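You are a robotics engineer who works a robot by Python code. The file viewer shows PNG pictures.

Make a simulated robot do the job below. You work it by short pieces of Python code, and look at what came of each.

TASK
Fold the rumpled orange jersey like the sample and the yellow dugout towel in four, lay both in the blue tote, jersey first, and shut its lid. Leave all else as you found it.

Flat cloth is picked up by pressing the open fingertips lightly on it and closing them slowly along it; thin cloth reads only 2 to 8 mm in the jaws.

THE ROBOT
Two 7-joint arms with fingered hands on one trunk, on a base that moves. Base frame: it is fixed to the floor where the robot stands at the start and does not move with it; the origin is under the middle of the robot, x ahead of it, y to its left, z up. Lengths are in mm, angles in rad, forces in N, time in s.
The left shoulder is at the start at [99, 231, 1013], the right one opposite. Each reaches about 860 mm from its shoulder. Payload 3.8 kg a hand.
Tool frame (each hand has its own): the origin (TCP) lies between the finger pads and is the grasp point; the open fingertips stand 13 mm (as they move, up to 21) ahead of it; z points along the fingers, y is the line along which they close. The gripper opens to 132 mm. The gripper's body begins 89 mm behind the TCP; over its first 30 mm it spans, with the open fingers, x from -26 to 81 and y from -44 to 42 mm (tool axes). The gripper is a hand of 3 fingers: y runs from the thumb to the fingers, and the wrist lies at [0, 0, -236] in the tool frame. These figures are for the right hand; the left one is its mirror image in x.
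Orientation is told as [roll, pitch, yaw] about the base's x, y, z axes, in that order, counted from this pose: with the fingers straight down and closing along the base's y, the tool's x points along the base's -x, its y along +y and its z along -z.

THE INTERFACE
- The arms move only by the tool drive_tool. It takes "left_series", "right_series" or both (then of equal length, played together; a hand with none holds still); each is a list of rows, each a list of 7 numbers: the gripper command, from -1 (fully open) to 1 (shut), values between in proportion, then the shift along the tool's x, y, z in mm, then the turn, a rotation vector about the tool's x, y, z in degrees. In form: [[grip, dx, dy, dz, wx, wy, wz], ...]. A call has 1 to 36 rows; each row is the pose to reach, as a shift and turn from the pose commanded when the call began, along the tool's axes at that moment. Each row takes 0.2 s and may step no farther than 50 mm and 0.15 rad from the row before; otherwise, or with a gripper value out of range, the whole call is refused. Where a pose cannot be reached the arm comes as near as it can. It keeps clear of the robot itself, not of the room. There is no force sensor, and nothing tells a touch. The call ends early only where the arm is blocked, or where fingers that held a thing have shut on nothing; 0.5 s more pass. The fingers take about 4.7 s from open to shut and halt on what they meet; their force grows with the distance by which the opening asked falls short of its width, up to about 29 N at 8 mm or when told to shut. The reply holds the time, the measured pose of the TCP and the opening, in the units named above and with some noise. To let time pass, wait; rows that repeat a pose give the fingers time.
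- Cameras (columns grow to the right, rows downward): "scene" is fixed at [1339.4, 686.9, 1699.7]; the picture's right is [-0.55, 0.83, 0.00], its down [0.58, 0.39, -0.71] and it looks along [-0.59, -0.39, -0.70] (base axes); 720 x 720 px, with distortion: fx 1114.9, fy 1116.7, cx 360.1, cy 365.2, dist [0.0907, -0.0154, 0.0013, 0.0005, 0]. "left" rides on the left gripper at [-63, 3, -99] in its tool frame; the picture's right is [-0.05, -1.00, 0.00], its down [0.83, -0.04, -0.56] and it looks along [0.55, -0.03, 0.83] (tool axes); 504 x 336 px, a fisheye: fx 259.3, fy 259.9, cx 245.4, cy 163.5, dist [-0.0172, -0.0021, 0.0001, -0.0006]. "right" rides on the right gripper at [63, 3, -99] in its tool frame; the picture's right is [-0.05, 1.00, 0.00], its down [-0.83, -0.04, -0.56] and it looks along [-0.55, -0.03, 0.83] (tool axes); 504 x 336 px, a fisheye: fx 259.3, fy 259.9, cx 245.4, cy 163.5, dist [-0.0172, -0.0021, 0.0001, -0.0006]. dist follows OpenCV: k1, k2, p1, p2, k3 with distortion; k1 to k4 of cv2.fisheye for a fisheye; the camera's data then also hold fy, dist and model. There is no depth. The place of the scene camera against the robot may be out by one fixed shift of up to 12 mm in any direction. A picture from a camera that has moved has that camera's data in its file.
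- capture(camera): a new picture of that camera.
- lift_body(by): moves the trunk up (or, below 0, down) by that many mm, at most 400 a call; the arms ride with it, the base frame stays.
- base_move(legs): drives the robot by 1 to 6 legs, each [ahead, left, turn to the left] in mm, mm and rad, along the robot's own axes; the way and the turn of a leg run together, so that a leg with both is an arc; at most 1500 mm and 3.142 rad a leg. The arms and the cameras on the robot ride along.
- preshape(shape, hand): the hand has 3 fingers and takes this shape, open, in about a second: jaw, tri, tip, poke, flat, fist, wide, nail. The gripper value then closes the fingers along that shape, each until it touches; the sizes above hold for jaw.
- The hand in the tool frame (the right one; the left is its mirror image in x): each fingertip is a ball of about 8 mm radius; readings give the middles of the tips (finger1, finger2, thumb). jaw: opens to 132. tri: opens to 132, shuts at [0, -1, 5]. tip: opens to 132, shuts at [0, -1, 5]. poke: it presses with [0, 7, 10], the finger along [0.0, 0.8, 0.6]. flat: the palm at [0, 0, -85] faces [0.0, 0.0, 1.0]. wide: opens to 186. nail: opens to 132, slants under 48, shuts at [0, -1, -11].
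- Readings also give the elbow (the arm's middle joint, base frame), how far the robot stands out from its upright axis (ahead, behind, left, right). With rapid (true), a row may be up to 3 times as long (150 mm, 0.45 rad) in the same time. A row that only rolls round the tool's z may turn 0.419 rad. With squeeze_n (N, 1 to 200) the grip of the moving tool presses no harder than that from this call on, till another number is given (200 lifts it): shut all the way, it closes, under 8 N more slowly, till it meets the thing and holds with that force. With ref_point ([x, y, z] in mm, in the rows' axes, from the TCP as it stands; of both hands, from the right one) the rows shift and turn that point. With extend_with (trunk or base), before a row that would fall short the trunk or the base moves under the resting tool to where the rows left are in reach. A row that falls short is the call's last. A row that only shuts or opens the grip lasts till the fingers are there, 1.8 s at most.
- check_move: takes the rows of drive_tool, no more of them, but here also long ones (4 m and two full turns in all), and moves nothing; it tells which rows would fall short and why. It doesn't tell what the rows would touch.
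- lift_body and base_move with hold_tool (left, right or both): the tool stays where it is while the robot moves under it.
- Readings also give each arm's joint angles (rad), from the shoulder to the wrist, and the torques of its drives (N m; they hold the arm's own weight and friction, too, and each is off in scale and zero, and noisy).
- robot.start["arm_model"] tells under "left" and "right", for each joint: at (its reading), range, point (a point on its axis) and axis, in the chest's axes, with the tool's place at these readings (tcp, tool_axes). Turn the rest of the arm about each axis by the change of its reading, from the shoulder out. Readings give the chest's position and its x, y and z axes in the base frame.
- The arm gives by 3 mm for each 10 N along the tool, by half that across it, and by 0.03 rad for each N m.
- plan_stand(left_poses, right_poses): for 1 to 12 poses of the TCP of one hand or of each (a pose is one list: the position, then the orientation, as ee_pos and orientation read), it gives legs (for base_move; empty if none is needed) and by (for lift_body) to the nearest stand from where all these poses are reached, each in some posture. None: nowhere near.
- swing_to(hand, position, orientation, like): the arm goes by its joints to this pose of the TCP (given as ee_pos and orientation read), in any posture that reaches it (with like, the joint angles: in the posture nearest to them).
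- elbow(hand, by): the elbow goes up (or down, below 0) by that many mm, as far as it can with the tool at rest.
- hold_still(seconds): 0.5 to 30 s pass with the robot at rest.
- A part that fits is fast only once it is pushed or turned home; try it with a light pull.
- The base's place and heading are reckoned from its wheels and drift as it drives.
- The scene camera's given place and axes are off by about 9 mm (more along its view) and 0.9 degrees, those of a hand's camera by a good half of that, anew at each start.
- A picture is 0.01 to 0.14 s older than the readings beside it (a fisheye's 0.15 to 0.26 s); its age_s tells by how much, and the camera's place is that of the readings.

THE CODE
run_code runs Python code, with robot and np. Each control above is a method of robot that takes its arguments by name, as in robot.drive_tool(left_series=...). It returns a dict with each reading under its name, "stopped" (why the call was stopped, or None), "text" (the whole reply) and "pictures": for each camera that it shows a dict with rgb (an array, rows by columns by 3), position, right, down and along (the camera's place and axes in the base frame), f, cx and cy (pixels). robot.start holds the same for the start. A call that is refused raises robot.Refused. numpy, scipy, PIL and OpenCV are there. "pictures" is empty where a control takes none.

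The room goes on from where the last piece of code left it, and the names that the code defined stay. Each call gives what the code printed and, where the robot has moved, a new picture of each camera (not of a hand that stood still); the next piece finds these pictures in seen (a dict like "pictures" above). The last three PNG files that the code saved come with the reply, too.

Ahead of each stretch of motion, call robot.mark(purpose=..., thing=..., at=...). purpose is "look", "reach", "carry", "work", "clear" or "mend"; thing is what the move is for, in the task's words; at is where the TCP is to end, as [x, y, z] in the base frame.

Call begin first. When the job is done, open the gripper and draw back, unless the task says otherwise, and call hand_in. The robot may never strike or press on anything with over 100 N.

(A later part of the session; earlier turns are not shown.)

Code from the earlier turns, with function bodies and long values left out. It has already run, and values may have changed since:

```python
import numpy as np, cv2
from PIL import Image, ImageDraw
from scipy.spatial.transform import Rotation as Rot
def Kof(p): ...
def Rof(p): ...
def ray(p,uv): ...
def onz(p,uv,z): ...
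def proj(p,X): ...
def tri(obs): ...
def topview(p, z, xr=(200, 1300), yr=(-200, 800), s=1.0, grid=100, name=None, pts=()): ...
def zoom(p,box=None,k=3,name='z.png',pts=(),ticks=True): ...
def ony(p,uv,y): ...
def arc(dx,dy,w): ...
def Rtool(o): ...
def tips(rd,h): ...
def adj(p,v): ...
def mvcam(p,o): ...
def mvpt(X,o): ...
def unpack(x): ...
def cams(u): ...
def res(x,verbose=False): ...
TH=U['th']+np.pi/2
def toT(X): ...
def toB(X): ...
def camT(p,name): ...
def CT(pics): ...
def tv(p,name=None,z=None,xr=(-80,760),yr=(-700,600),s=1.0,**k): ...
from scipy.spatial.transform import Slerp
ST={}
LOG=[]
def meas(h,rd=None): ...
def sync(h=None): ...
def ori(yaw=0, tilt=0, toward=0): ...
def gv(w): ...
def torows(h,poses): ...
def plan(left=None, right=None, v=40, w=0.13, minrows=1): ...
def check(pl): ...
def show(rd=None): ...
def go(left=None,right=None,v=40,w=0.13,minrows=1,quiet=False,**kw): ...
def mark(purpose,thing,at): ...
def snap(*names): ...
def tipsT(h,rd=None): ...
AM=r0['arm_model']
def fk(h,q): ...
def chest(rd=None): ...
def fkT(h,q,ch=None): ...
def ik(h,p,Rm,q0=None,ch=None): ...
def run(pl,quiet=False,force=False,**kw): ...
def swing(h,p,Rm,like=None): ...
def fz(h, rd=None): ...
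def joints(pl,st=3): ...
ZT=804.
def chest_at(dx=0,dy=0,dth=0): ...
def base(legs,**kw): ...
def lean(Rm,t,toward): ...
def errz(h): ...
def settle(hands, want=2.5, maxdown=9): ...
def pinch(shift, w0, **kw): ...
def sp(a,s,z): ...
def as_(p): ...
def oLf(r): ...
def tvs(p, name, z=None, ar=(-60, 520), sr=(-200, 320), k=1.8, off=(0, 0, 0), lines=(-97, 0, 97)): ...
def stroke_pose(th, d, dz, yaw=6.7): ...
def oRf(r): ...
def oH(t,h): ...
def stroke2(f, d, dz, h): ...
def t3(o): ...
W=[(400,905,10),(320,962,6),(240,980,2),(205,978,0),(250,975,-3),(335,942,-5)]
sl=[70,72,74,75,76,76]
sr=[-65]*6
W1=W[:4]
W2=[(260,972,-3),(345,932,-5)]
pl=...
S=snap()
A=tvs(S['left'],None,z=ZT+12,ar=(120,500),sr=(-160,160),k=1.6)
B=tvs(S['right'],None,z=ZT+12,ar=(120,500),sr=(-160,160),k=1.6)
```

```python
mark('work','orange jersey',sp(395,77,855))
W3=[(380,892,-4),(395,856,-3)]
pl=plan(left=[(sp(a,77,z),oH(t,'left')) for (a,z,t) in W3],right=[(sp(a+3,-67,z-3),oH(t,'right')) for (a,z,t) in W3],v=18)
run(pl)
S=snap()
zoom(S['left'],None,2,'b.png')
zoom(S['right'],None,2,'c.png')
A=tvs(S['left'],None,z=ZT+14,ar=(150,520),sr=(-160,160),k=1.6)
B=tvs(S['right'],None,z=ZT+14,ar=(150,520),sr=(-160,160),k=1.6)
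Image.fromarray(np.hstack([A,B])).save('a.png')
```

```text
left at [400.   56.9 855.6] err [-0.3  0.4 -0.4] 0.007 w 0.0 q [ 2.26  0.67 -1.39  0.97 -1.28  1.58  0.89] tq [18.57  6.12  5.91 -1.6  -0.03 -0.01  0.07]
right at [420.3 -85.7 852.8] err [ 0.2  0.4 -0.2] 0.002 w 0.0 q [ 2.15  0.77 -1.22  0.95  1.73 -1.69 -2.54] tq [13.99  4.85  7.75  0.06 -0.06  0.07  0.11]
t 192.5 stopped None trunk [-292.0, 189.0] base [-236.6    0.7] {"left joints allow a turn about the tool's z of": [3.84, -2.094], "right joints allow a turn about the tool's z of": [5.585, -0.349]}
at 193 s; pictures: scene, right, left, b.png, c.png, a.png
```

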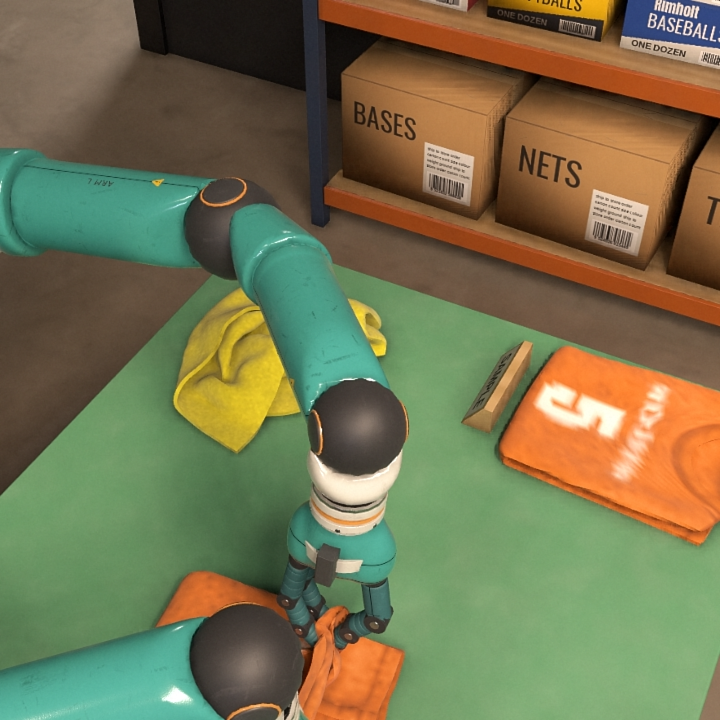

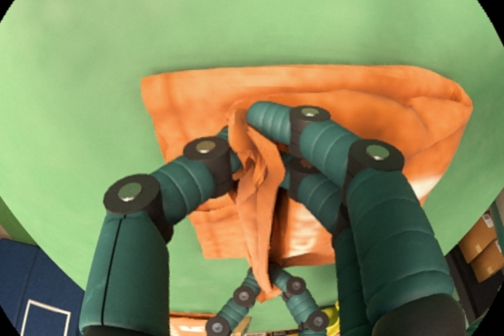

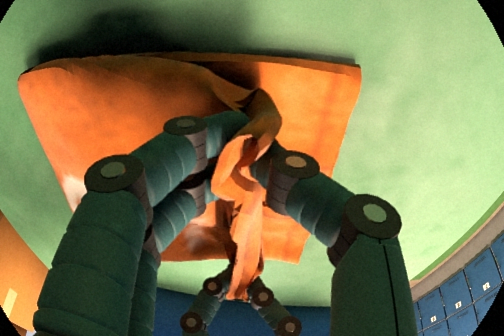

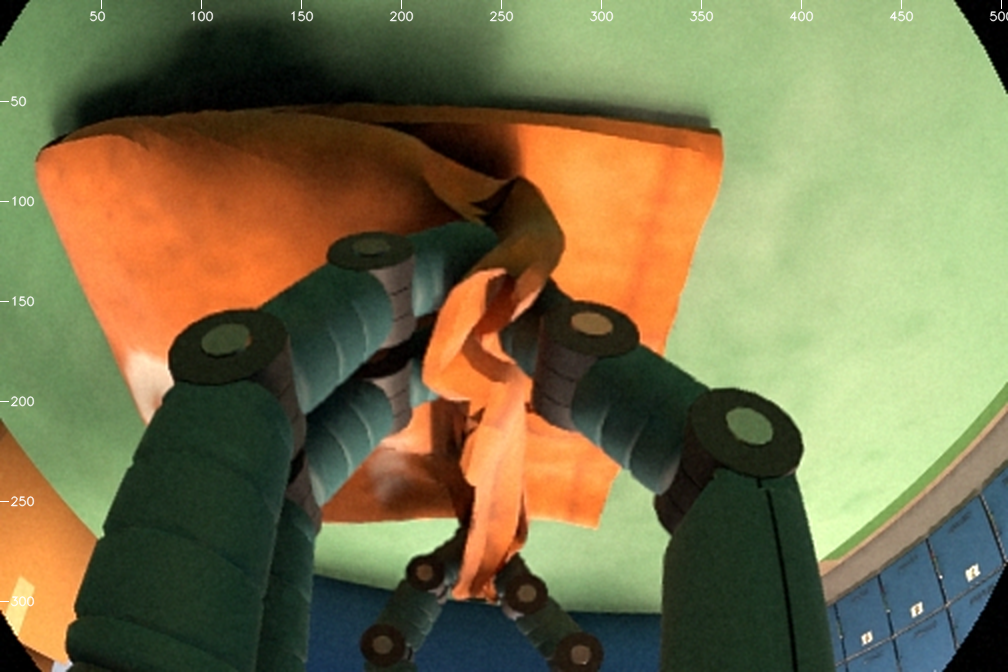

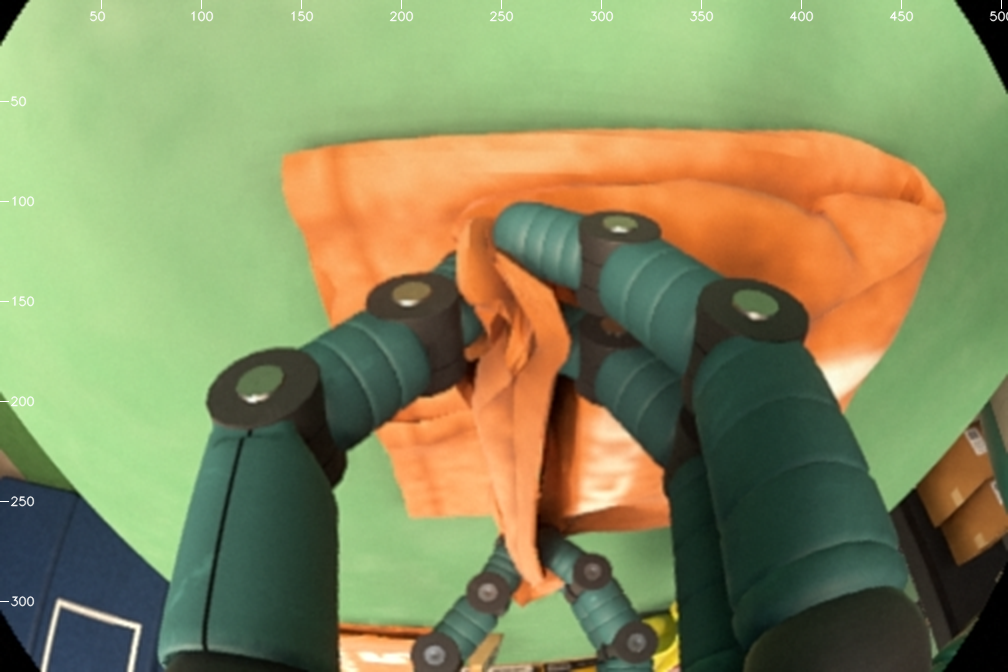

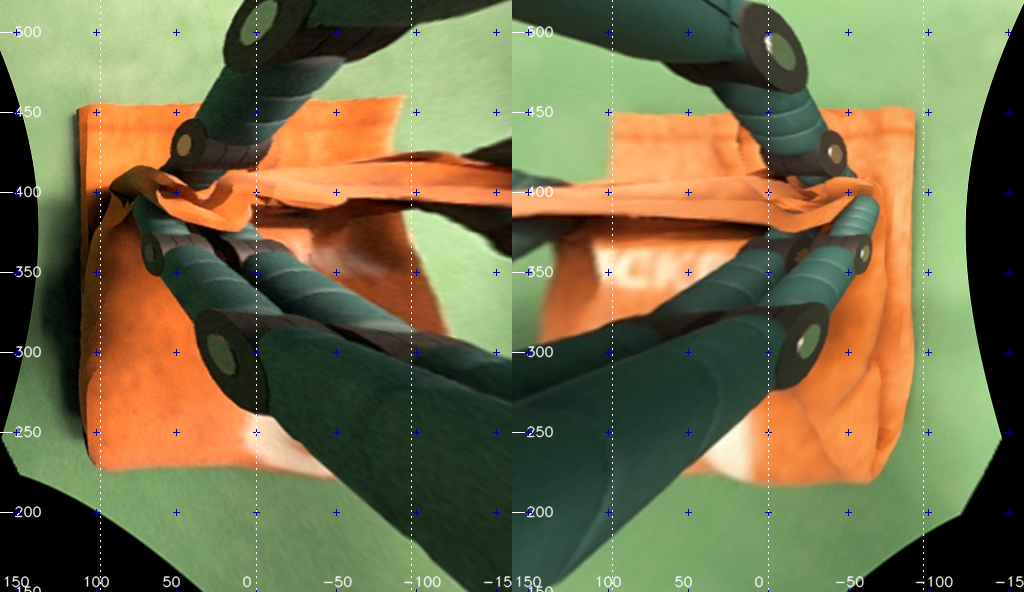

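```python
mark('work','orange jersey',sp(413,78,849))
go(left=[(sp(412,78,849),oH(-2,'left'))],right=[(sp(415,-69,846),oH(-2,'right'))],v=10)
S=snap()
zoom(S['left'],None,2,'b.png')
zoom(S['right'],None,2,'c.png')
A=tvs(S['left'],None,z=ZT+14,ar=(150,520),sr=(-160,160),k=1.6)
B=tvs(S['right'],None,z=ZT+14,ar=(150,520),sr=(-160,160),k=1.6)
Image.fromarray(np.hstack([A,B])).save('a.png')
```

```text
left at [416.5  59.9 849.2] err [-0.6  0.4  0.2] 0.002 w 0.0 q [ 2.25  0.64 -1.4   0.88 -1.3   1.57  0.83] tq [18.61  5.71  5.66 -1.45 -0.21  0.01  0.06]
right at [436.6 -86.5 846.2] err [-0.6 -0.4  0.2] 0.005 w 0.0 q [ 2.15  0.73 -1.23  0.85  1.71 -1.68 -2.61] tq [13.57  5.45  7.17 -0.18 -0.16  0.09  0.1 ]
t 193.7 stopped None trunk [-292.0, 189.0] base [-236.6    0.7] {"left joints allow a turn about the tool's z of": [3.84, -2.269], "right joints allow a turn about the tool's z of": [5.585, -0.349]}
at 194 s; pictures: scene, right, left, b.png, c.png, a.png
```

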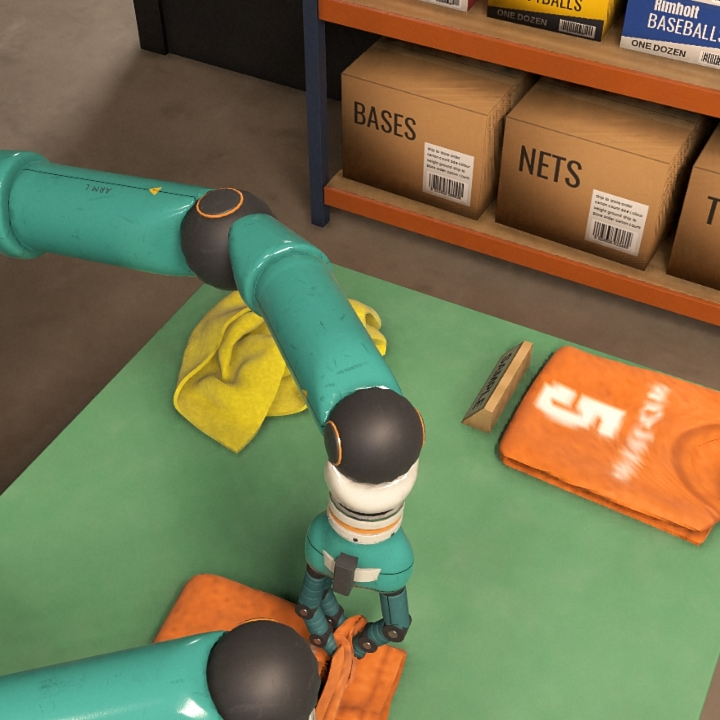

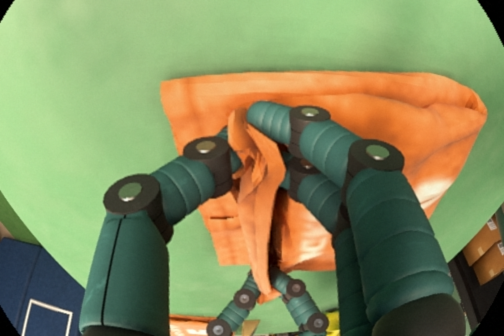

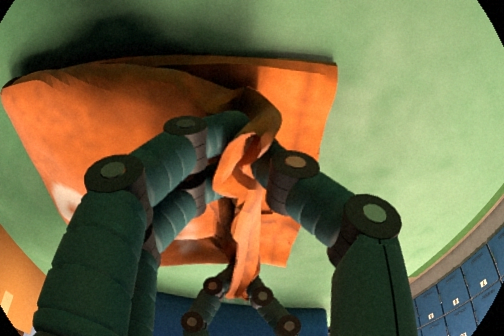

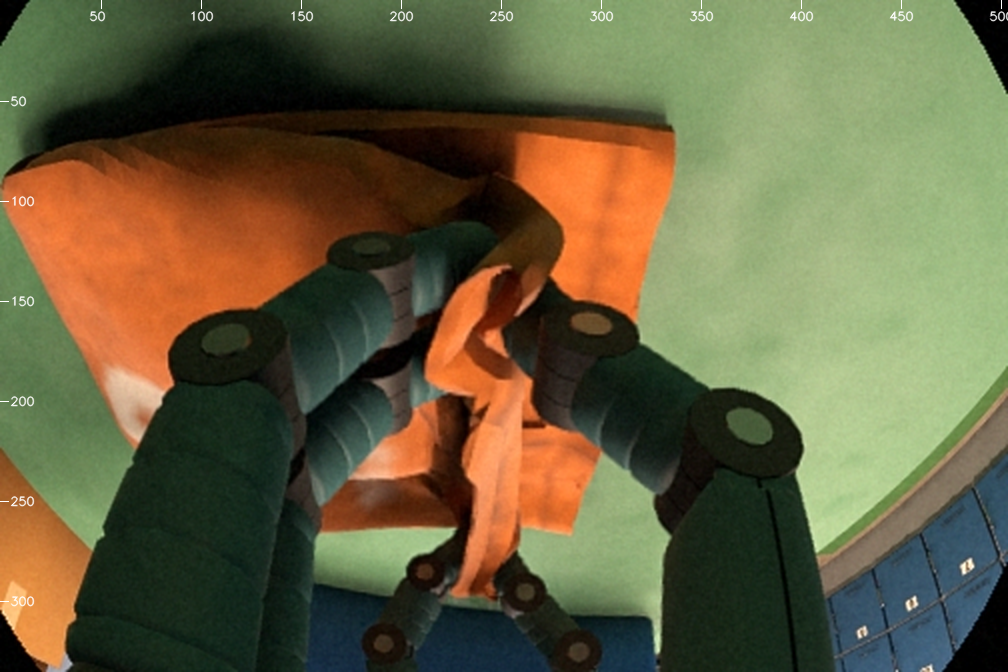

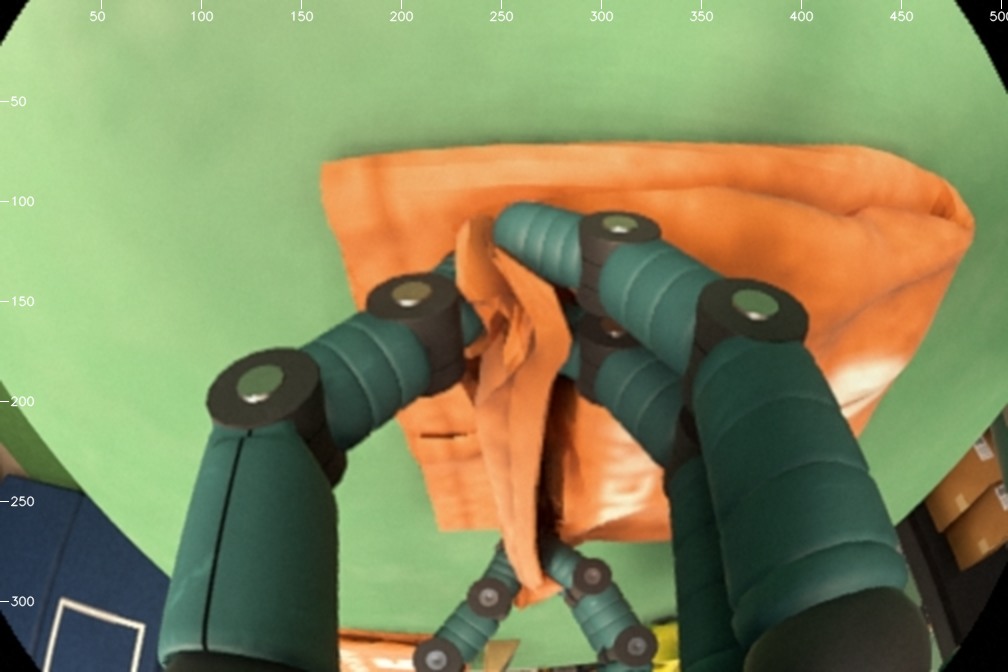

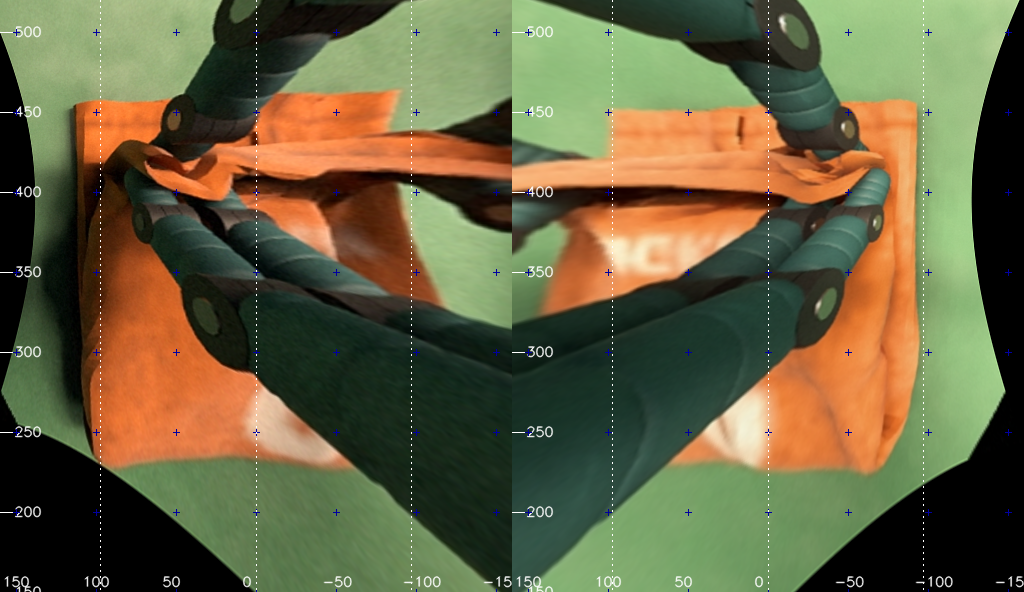

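```python
mark('work','orange jersey',sp(455,78,842))
def fpose(h,f,w,t):
    Rm=oH(t,h); return (f-Rm[:,1]*(w+15)/2-Rm[:,2]*5.3,Rm,gv(w))
pl={}
for h,s,a0,z0 in(('left',78,404.5,844),('right',-69,407.5,841)):
    pl[h]=[fpose(h,sp(a0+da,s,z0+dz),w,t) for da,dz,w,t in [(0,0,6,-1),(0,0,12,0),(1,0,17,1),(3,0,23,2),(6,-1,28,3),(10,-2,34,4),(14,-4,39,5),(18,-6,44,6),(21,-8,46,7),(23,-9,46,8)]]
print(check(pl)); print([as_(pl[h][-1][0]) for h in pl])
run(pl)
S=snap()
zoom(S['left'],None,2,'b.png')
zoom(S['right'],None,2,'c.png')
zoom(S['scene'],(140,520,480,720),3,'a.png')
```

```text
every row is in reach
left fingertips at the last pose, as now bent (base frame): [[846.0, 430.0, 837.0], [869.0, 433.0, 841.0], [854.0, 444.0, 841.0]]
right fingertips at the last pose, as now bent (base frame): [[1011.0, 470.0, 833.0], [988.0, 463.0, 836.0], [997.0, 479.0, 838.0]]
[(457.0, 78.7), (460.0, -69.7)]
left at [461.   65.1 844.7] err [-0.7 -0.4  0.3] 0.004 w 45.5 q [ 2.25  0.62 -1.42  0.85 -1.41  1.44  0.79] tq [18.82  5.44  5.61 -1.29 -0.04 -0.29  0.06]
right at [482.1 -80.8 842.1] err [0.2 0.8 0.7] 0.003 w 45.5 q [ 2.15  0.7  -1.22  0.81  1.61 -1.52 -2.66] tq [13.88  4.71  7.02  0.43 -0.03  0.4   0.1 ]
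t 196.0 stopped None trunk [-292.0, 189.0] base [-236.5    0.8] {"left joints allow a turn about the tool's z of": [3.665, -2.269], "right joints allow a turn about the tool's z of": [5.585, -0.349]}
at 196 s; pictures: scene, right, left, b.png, c.png, a.png
```

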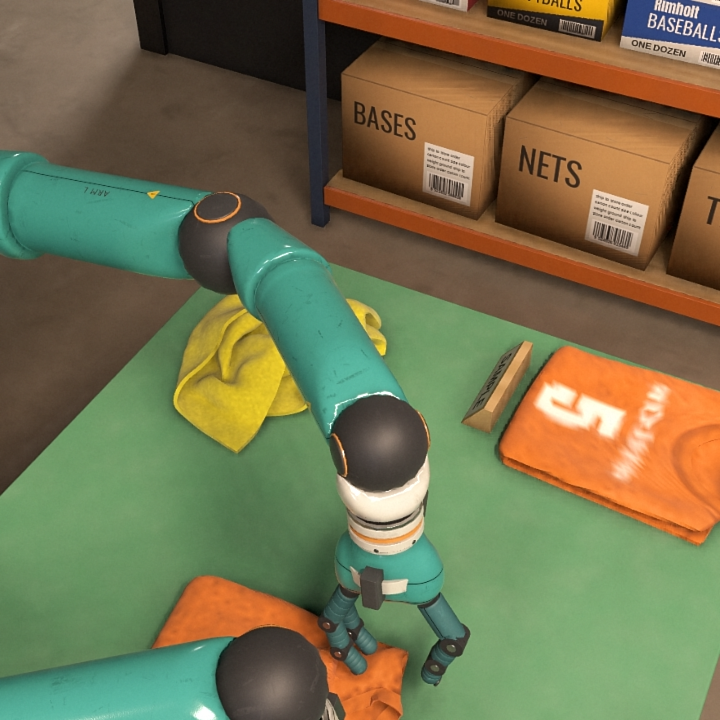

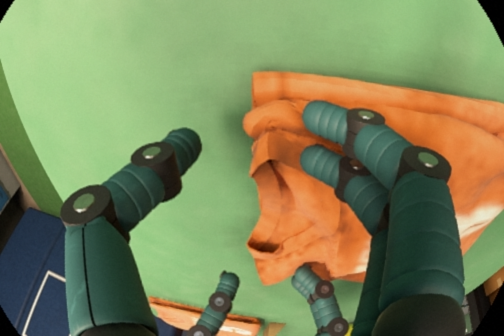

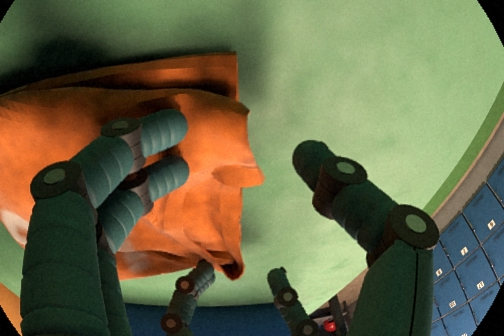

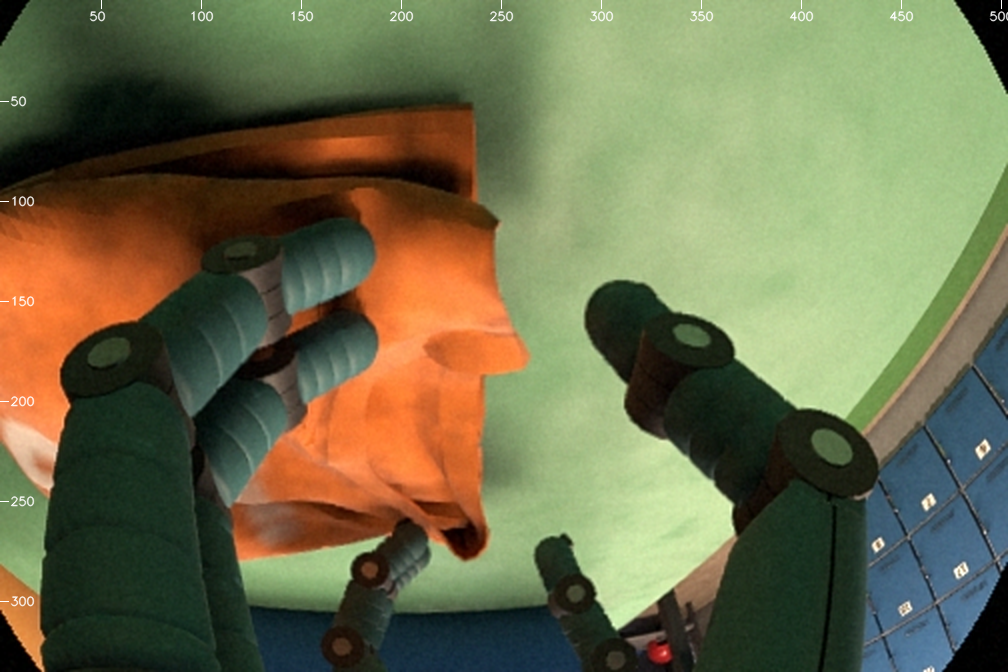

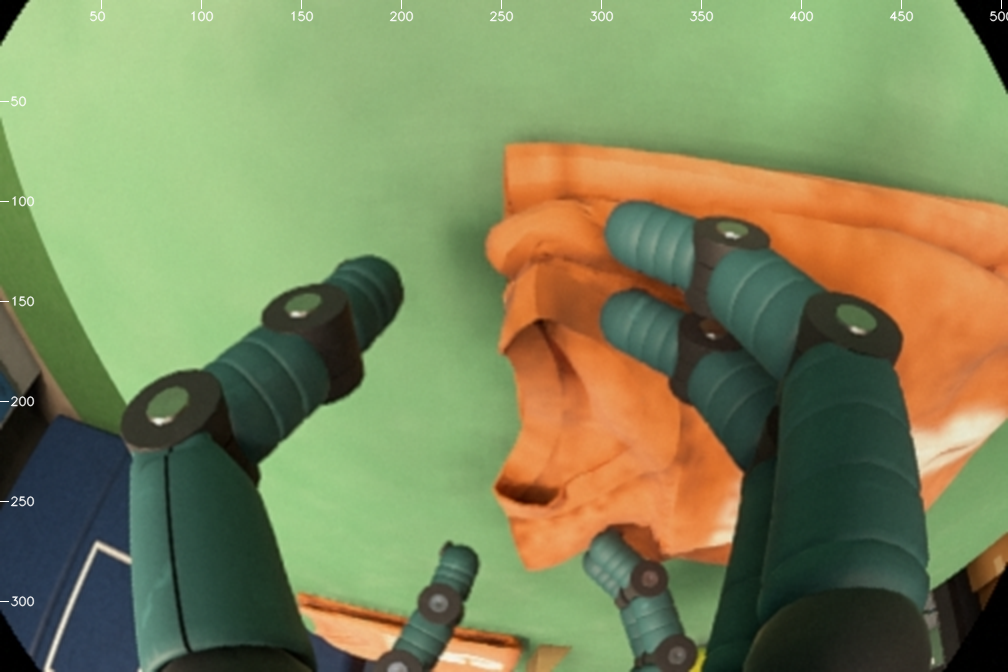

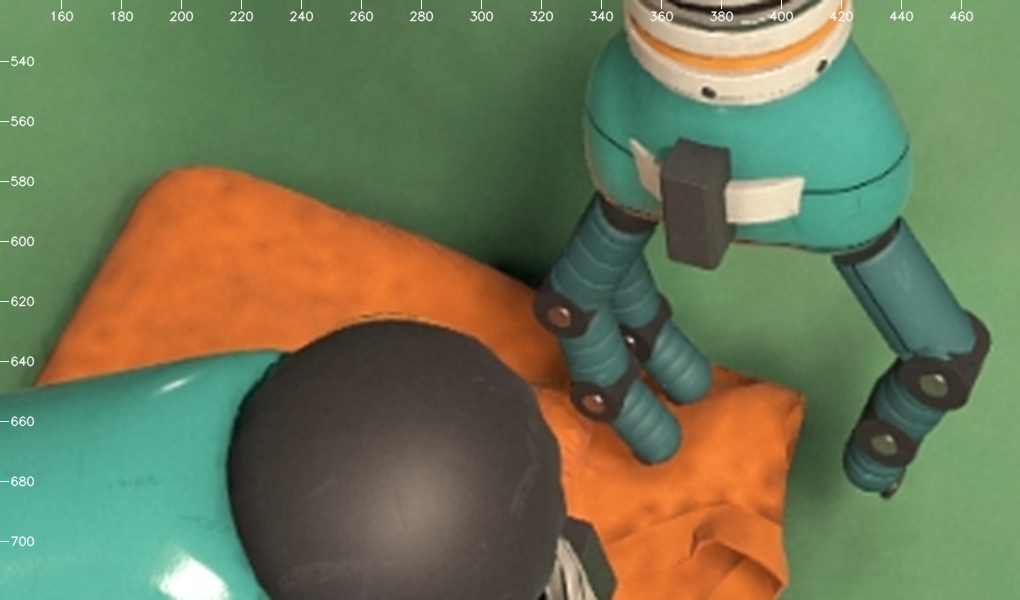

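```python
mark('clear','orange jersey',sp(345,120,975))
go(left=[(sp(452,80,880),oH(8,'left')),(sp(345,125,975),oH(5,'left'),gv(60))],right=[(sp(455,-72,878),oH(8,'right')),(sp(345,-110,975),oH(5,'right'),gv(60))],v=[20,40])
S=snap()
zoom(S['scene'],(100,500,480,720),2.7,'c.png')
Image.fromarray(np.vstack([zoom(S['left'],None,1.8,None),zoom(S['right'],None,1.8,None)])).save('b.png')
A=tvs(S['left'],None,z=ZT+18,ar=(170,520),sr=(-160,160),k=1.6)
B=tvs(S['right'],None,z=ZT+18,ar=(170,520),sr=(-160,160),k=1.6)
Image.fromarray(np.hstack([A,B])).save('a.png')
```

```text
left at [344.8  98.9 975. ] err [-0.2  0.5 -0. ] 0.003 w 59.7 q [ 2.44  0.96 -1.33  1.38 -1.25  1.66  1.09] tq [15.68  3.47  6.99 -2.55  0.12 -0.06  0.  ]
right at [ 372.4 -134.8  974.9] err [-0.1  0.2 -0.1] 0.003 w 59.4 q [ 2.3   1.07 -1.16  1.32  1.81 -1.77 -2.39] tq [11.8   2.13  8.55 -0.91  0.07  0.13  0.03]
t 198.1 stopped None trunk [-292.0, 189.0] base [-236.4    0.8] {"left joints allow a turn about the tool's z of": [4.014, -1.92], "right joints allow a turn about the tool's z of": [5.411, -0.524]}
at 198 s; pictures: scene, right, left, c.png, b.png, a.png
```

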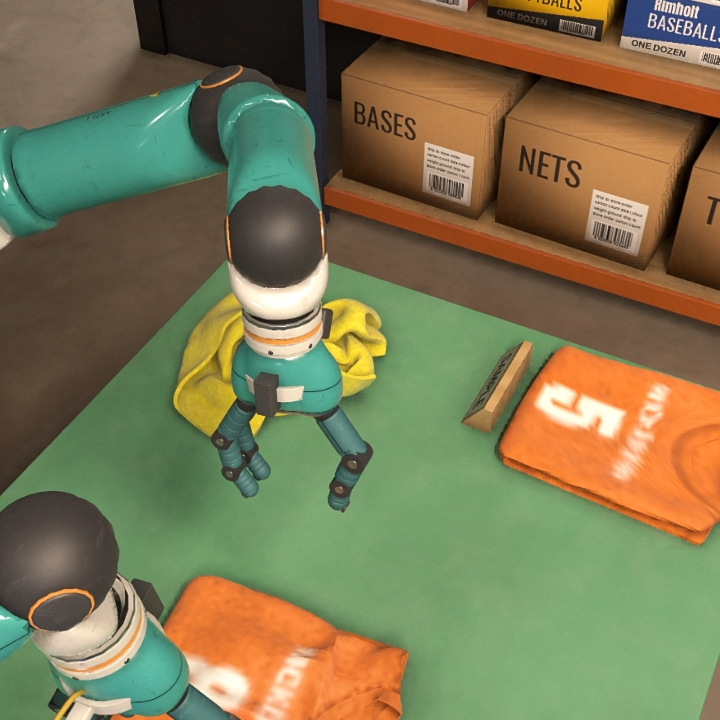

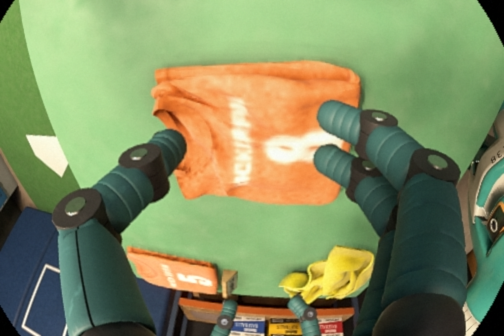

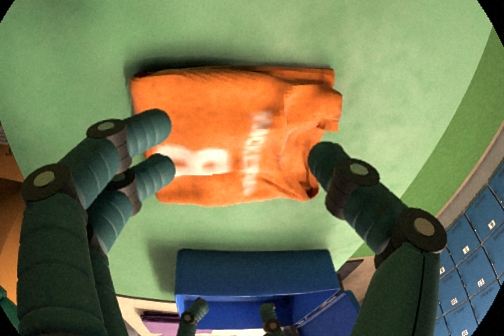

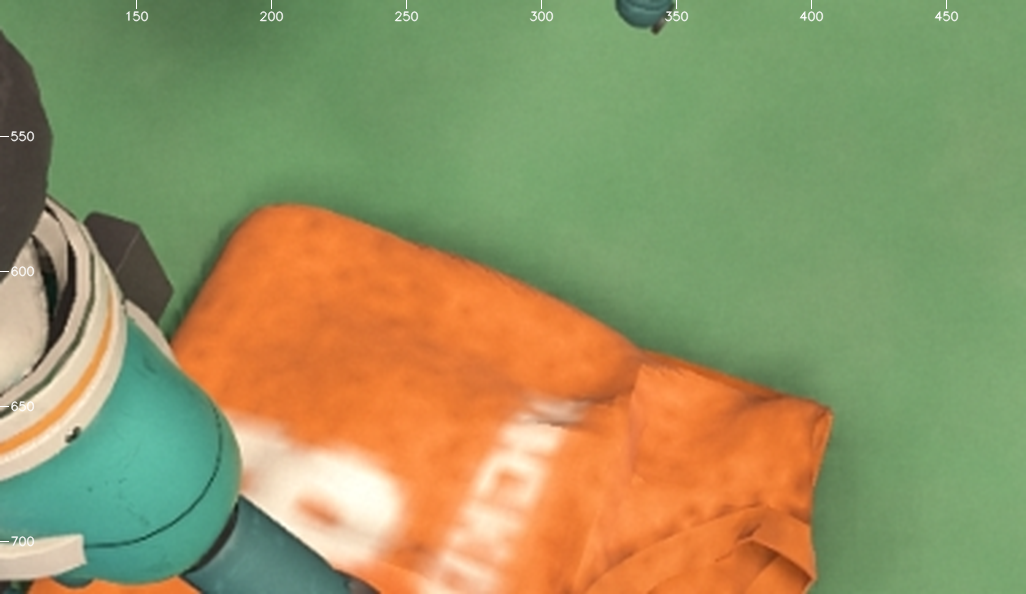

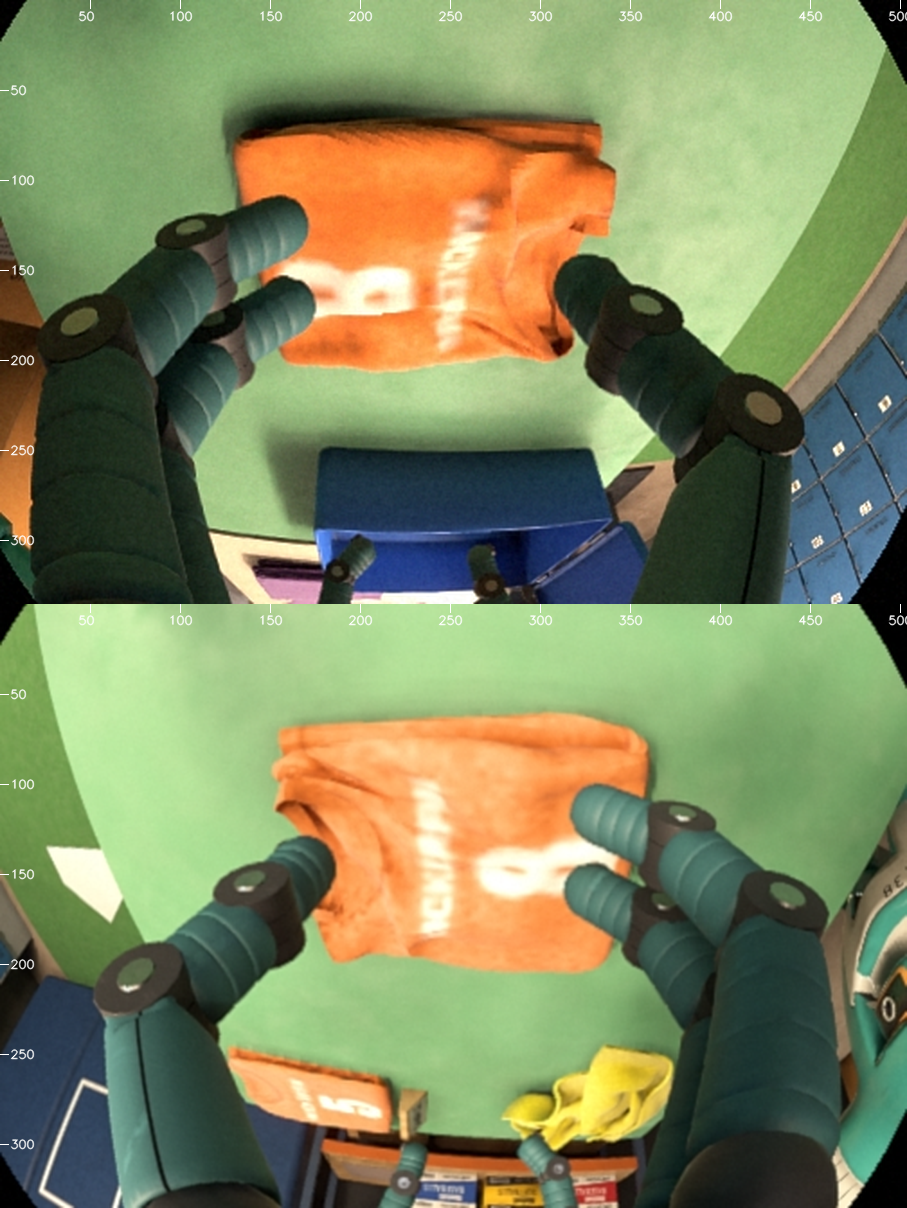

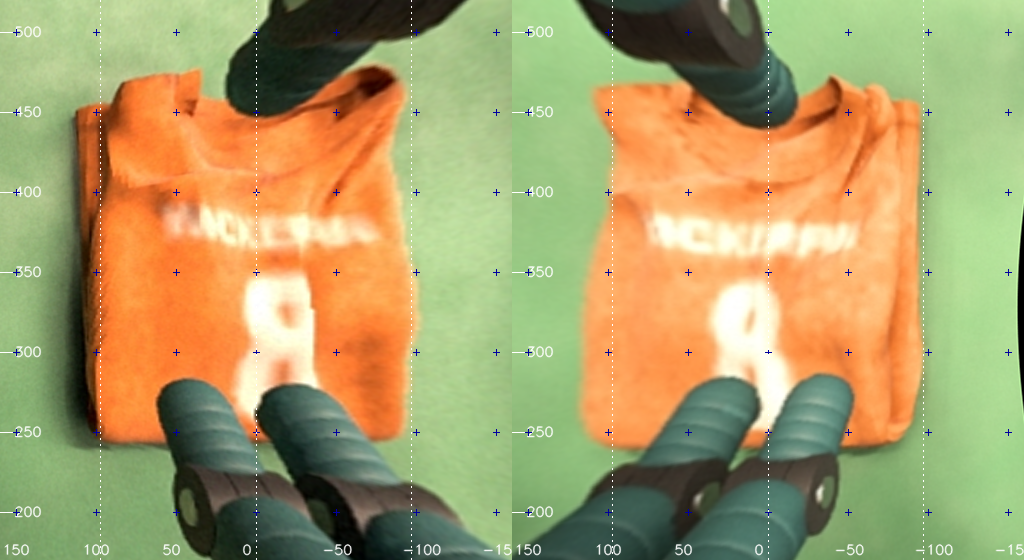

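```python
SJ=S
# clear scene views of the towel from the log
good=[i for i,rd in enumerate(LOG) if rd.get('pictures') and 'scene' in rd['pictures']]
print(len(LOG),good[-12:])
P0=camT(robot.start['pictures']['scene'],'scene')
zoom(P0,(160,250,400,470),4.5,'a.png')
tv(P0,'b.png',z=ZT+20,xr=(-20,440),yr=(160,580),s=2.2,grid=50)
zoom(S['right'],(260,230,390,320),7,'c.png')
```

```text
78 []
at 198 s; pictures: a.png, b.png, c.png
```

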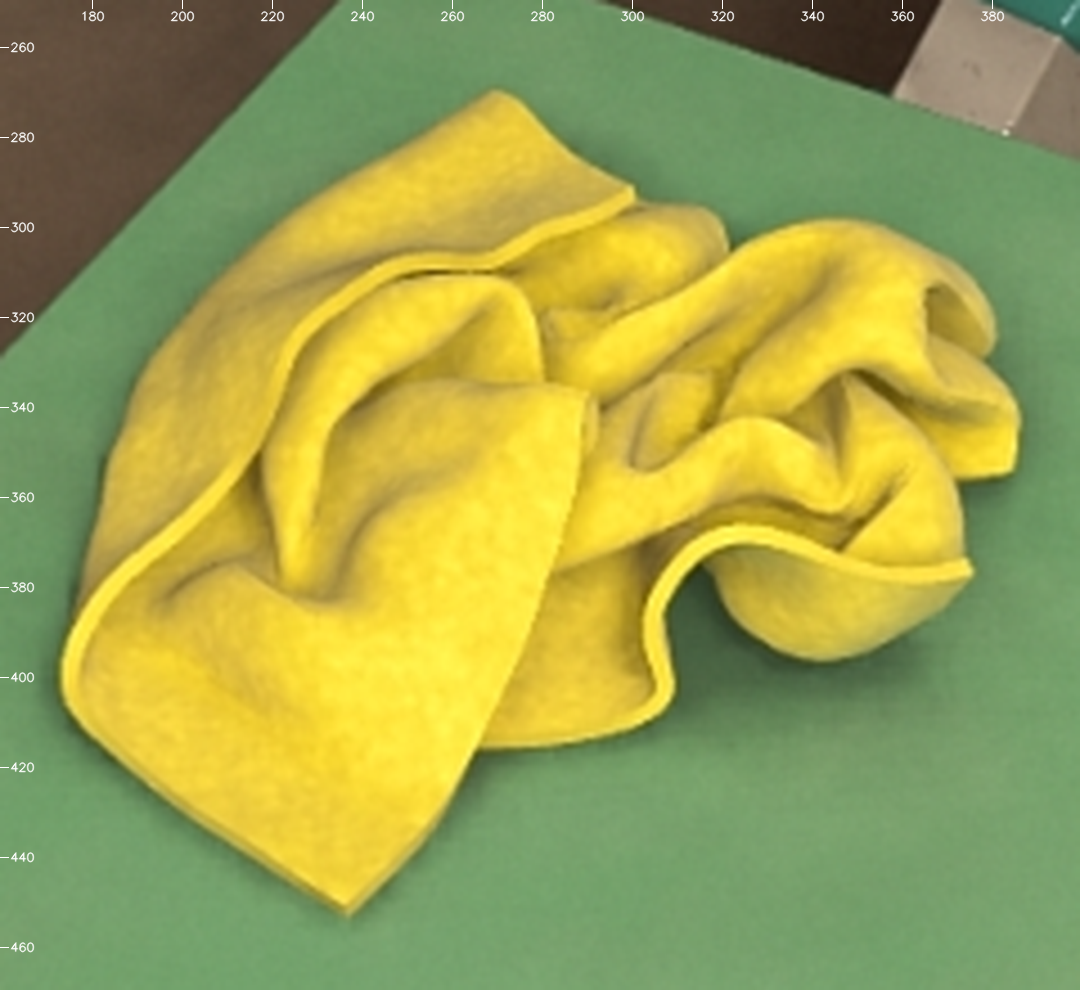

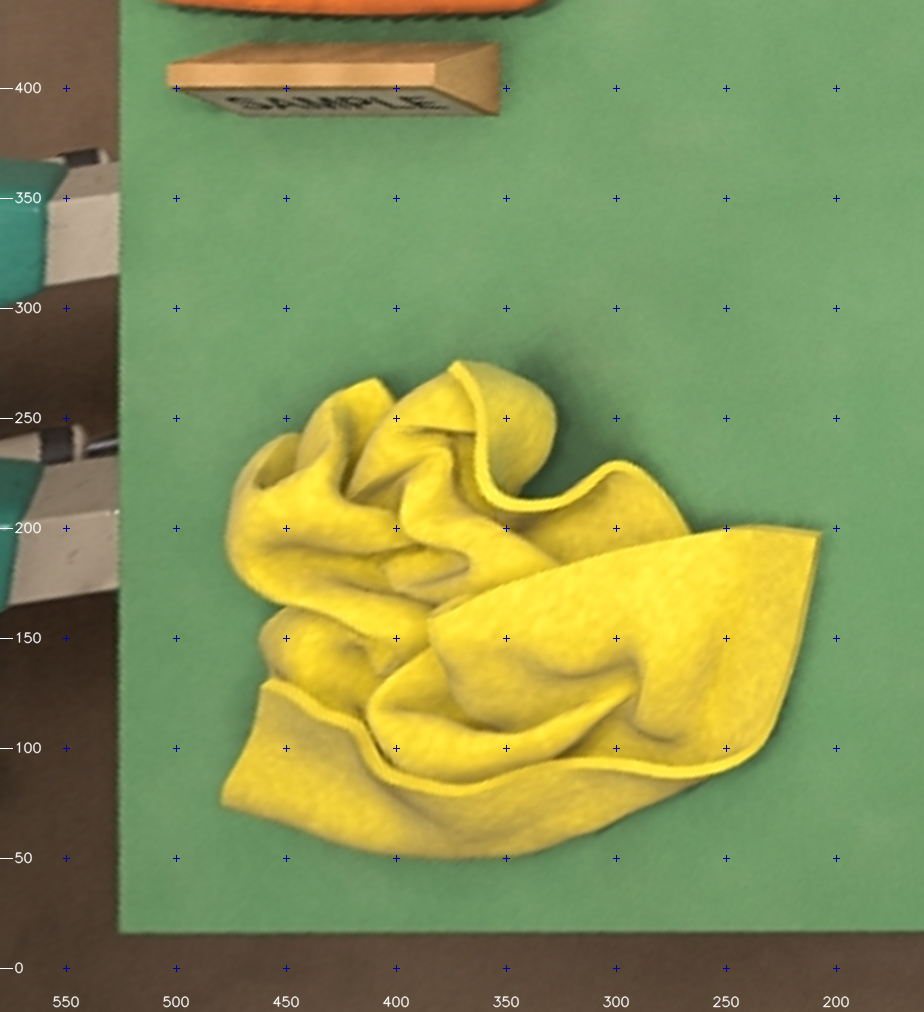

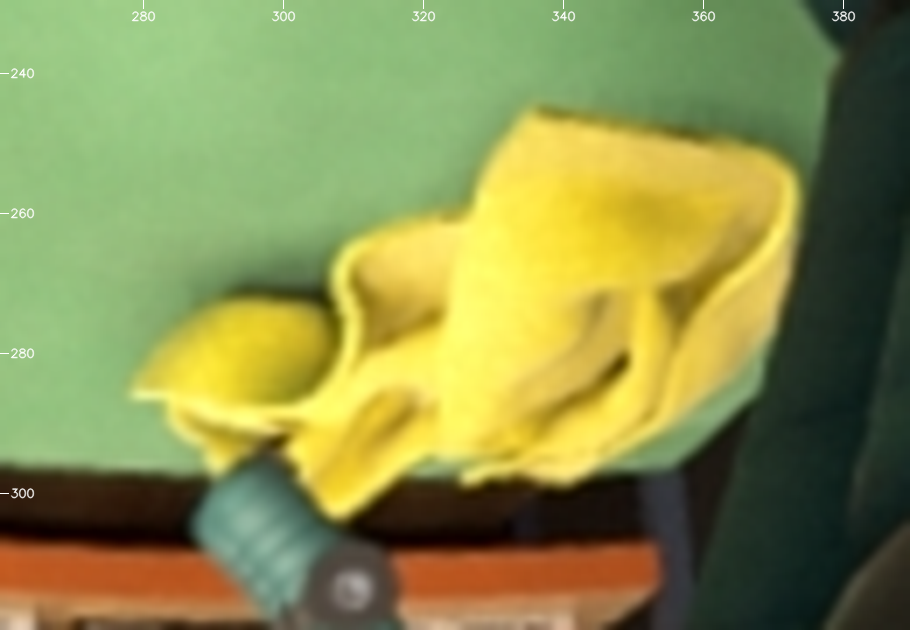

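```python
seenk=set()
for rd in LOG:
    k=round(rd['trunk travel left (down, up)'][1]/10)
    if k not in seenk:
        seenk.add(k); print(rd['clock'],rd['trunk travel left (down, up)'],{kk:v for kk,v in rd.items() if 'chest' in kk},rd['robot x, y, heading'])
print(chest()); print(np.array(AM['left']['range']).round(2).tolist(),np.array(AM['right']['range']).round(2).tolist())
print(ST['r']['text'])
```

```text
12.4 [-293.0, 189.0] {'chest position': [994.0, -229.2, 995.0], 'chest axes': [[-0.0993, 0.8332, -0.5439], [-0.993, -0.1184, 0.0], [-0.0644, 0.5401, 0.8391]]} [1002.4, -282.9, 1.691]
(array([-180.2,    3.4,  994.2]), array([[ 0.8, -0. ,  0.5],
       [ 0. ,  1. ,  0. ],
       [-0.5,  0. ,  0.8]]))
[[-1.15, 2.97], [-0.4, 2.57], [-2.57, 2.57], [0.03, 2.51], [-2.86, 2.86], [-2.01, 2.01], [-3.0, 3.0]] [[-1.15, 2.97], [-0.4, 2.57], [-2.57, 2.57], [0.03, 2.51], [-2.86, 2.86], [-2.01, 2.01], [-3.0, 3.0]]
clock: 198.1
left_ee_pos: [835.1, 315.8, 975.0]
left_orientation: [-0.087, 0.138, -2.923]
left_grip_width: 59.7
left_shape: jaw
left_fingertips: [[-12.8, 37.2, 5.5], [11.6, 37.9, 5.8], [-0.3, -39.7, 3.5]]
left_joint angles: [2.438, 0.956, -1.333, 1.379, -1.251, 1.658, 1.086]
left_joint torques: [15.68, 3.47, 6.99, -2.55, 0.12, -0.06, 0.0]
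left_elbow: [609.1, 81.1, 1124.9]
right_ee_pos: [1064.3, 369.1, 974.9]
right_orientation: [-0.091, -0.14, -2.901]
right_grip_width: 59.4
right_shape: jaw
right_fingertips: [[11.9, 37.8, 5.3], [-11.9, 38.8, 5.1], [0.4, -39.1, 4.5]]
right_joint angles: [2.302, 1.068, -1.164, 1.323, 1.813, -1.772, -2.388]
right_joint torques: [11.8, 2.13, 8.55, -0.91, 0.07, 0.13, 0.03]
right_elbow: [1314.0, 177.2, 1096.8]
left joints allow a turn about the tool's z of: [4.014, -1.92]
right joints allow a turn about the tool's z of: [5.411, -0.524]
trunk travel left (down, up): [-292.0, 189.0]
robot x, y, heading: [997.2, -251.0, 1.716]
stands out: [680.0, 290.0, 400.0, 450.0]
chest position: [988.3, -195.4, 994.2]
chest axes: [[-0.1209, 0.8298, -0.5447], [-0.9895, -0.1442, 0.0], [-0.0786, 0.539, 0.8386]]
at 198 s; pictures: none, as the robot has not moved
```

```python
last=None
for rd in LOG:
    b=rd['robot x, y, heading']; p=toT([b[0],b[1],0])[:2]
    if last is None or np.linalg.norm(p-last)>15: print(rd['clock'],p,round(b[2]-TH,2),meas('left',rd)[0],meas('right',rd)[0]); last=p
print('start',toT([0,0,0]))
ch=chest_at(-360+236.5,325-0.8,-0.034)
def chain(h,seq,ch,q=None,n=6):
    q=np.array(ST['r'][h+'_joint angles']) if q is None else q
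    for i in range(1,len(seq)):
        (p0,R0),(p1,R1)=seq[i-1],seq[i]; sl_=Slerp([0,1],Rot.from_matrix([R0,R1]))
        for t in np.linspace(0,1,n+1)[1:]:
            q,e=ik(h,np.array(p0)*(1-t)+np.array(p1)*t,sl_(t).as_matrix(),q,ch)
        print(h,np.round(p1),np.round(q,2).tolist(),round(e,1))
    return q
L=[((221,403,975),ori(96,5,0)),((115,470,845),ori(80)),((110,480,1050),ori(90,15,0)),((-50,490,1080),ori(90,10,0)),((400,490,1050),ori(90,35,0)),((310,490,1020),ori(90,25,0)),((90,490,830),ori(90,25,0))]
Rr=[((244,170,975),ori(96,5,0)),((170,235,816),ori(-10)),((130,190,1050),ori(-70,15,0)),((-50,160,1080),ori(-90,10,0)),((400,160,1050),ori(-90,35,0)),((310,160,1020),ori(-90,25,0)),((90,160,830),ori(-90,25,0))]
chain('left',L,ch); chain('right',Rr,ch)
Rr=[((244,170,975),ori(96,5,0)),((170,235,816),ori(160)),((130,190,1050),ori(110,15,0)),((-50,160,1080),ori(90,10,0)),((400,160,1050),ori(90,35,0)),((310,160,1020),ori(90,25,0)),((90,160,830),ori(90,25,0))]
chain('right',Rr,ch);
```

```text
12.4 [-268.7   -0.9] 0.01 [ 259.9  259.4 1040. ] [ 278.3 -105.6  934.3]
173.0 [-236.7    0.7] 0.03 [386.3 218.6 974.7] [429.3 -59.6 974.5]
start [123.7 963.9   0. ]
left [115 470 845] [2.25, 1.22, -1.4, 1.98, -1.31, 1.54, 1.08] 0.0
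left [ 110  480 1050] [2.62, 1.27, -1.25, 1.87, -1.19, 1.82, 1.24] 0.0
left [ -50  490 1080] [2.84, 1.38, -1.13, 2.13, -0.76, 1.9, 1.56] 0.0
left [ 400  490 1050] [2.5, 0.89, -1.4, 0.96, -1.66, 1.41, 0.63] 0.0
left [ 310  490 1020] [2.49, 1.06, -1.39, 1.33, -1.54, 1.57, 0.82] 0.0
left [ 90 490 830] [2.26, 1.39, -1.46, 2.48, -1.8, 1.42, 1.64] 0.0
right [170 235 816] [2.19, 0.98, -1.39, 1.71, 1.74, -1.55, -0.19] 0.0
right [ 130  190 1050] [2.63, 1.19, -1.28, 1.79, 1.92, -1.8, 0.87] 0.0
right [ -50  160 1080] [2.89, 1.39, -1.2, 2.14, 2.39, -1.88, 1.54] 0.0
right [ 400  160 1050] [2.52, 0.9, -1.46, 0.96, 1.52, -1.39, 0.63] 0.0
right [ 310  160 1020] [2.52, 1.06, -1.45, 1.33, 1.63, -1.54, 0.82] 0.0
right [ 90 160 830] [2.31, 1.39, -1.53, 2.48, 1.35, -1.39, 1.64] 0.0
right [170 235 816] [1.98, 0.92, -1.09, 1.79, 1.57, -1.74, -3.0] 25.9
right [ 130  190 1050] [2.39, 1.11, -0.93, 1.78, 1.8, -2.0, -2.21] 0.0
right [ -50  160 1080] [2.65, 1.31, -0.89, 2.13, 2.37, -1.99, -1.48] 0.0
right [ 400  160 1050] [2.42, 0.87, -1.21, 0.96, 1.34, -1.49, -2.53] 0.0
right [ 310  160 1020] [2.38, 1.03, -1.18, 1.33, 1.48, -1.67, -2.32] 0.0
right [ 90 160 830] [2.05, 1.37, -1.22, 2.47, 1.33, -1.53, -1.54] 0.0
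at 198 s; pictures: none, as the robot has not moved
```

```python
tv(S['scene'],'a.png',z=0,xr=(-1500,500),yr=(-300,1900),s=0.45,grid=200)
for i,rd in enumerate(LOG[:3]): print(rd['clock'],rd['stands out'],rd['stopped'])
print([k for k in robot.start if k not in ('pictures','arm_model')]); print(robot.start['stands out'])
Image.fromarray(np.vstack([zoom(S['left'],None,1.8,None),zoom(S['right'],None,1.8,None)])).save('b.png')
```

```text
12.4 [620.0, 290.0, 490.0, 420.0] None
13.6 [620.0, 290.0, 490.0, 420.0] None
14.9 [610.0, 290.0, 490.0, 420.0] None
['stopped', 'text', 'clock', 'left_ee_pos', 'left_orientation', 'left_grip_width', 'left_shape', 'left_fingertips', 'left_joint angles', 'left_joint torques', 'left_elbow', 'right_ee_pos', 'right_orientation', 'right_grip_width', 'right_shape', 'right_fingertips', 'right_joint angles', 'right_joint torques', 'right_elbow', 'trunk travel left (down, up)', 'robot x, y, heading', 'stands out', 'chest position', 'chest axes']
[540.0, 290.0, 560.0, 390.0]
at 198 s; pictures: a.png, b.png
```

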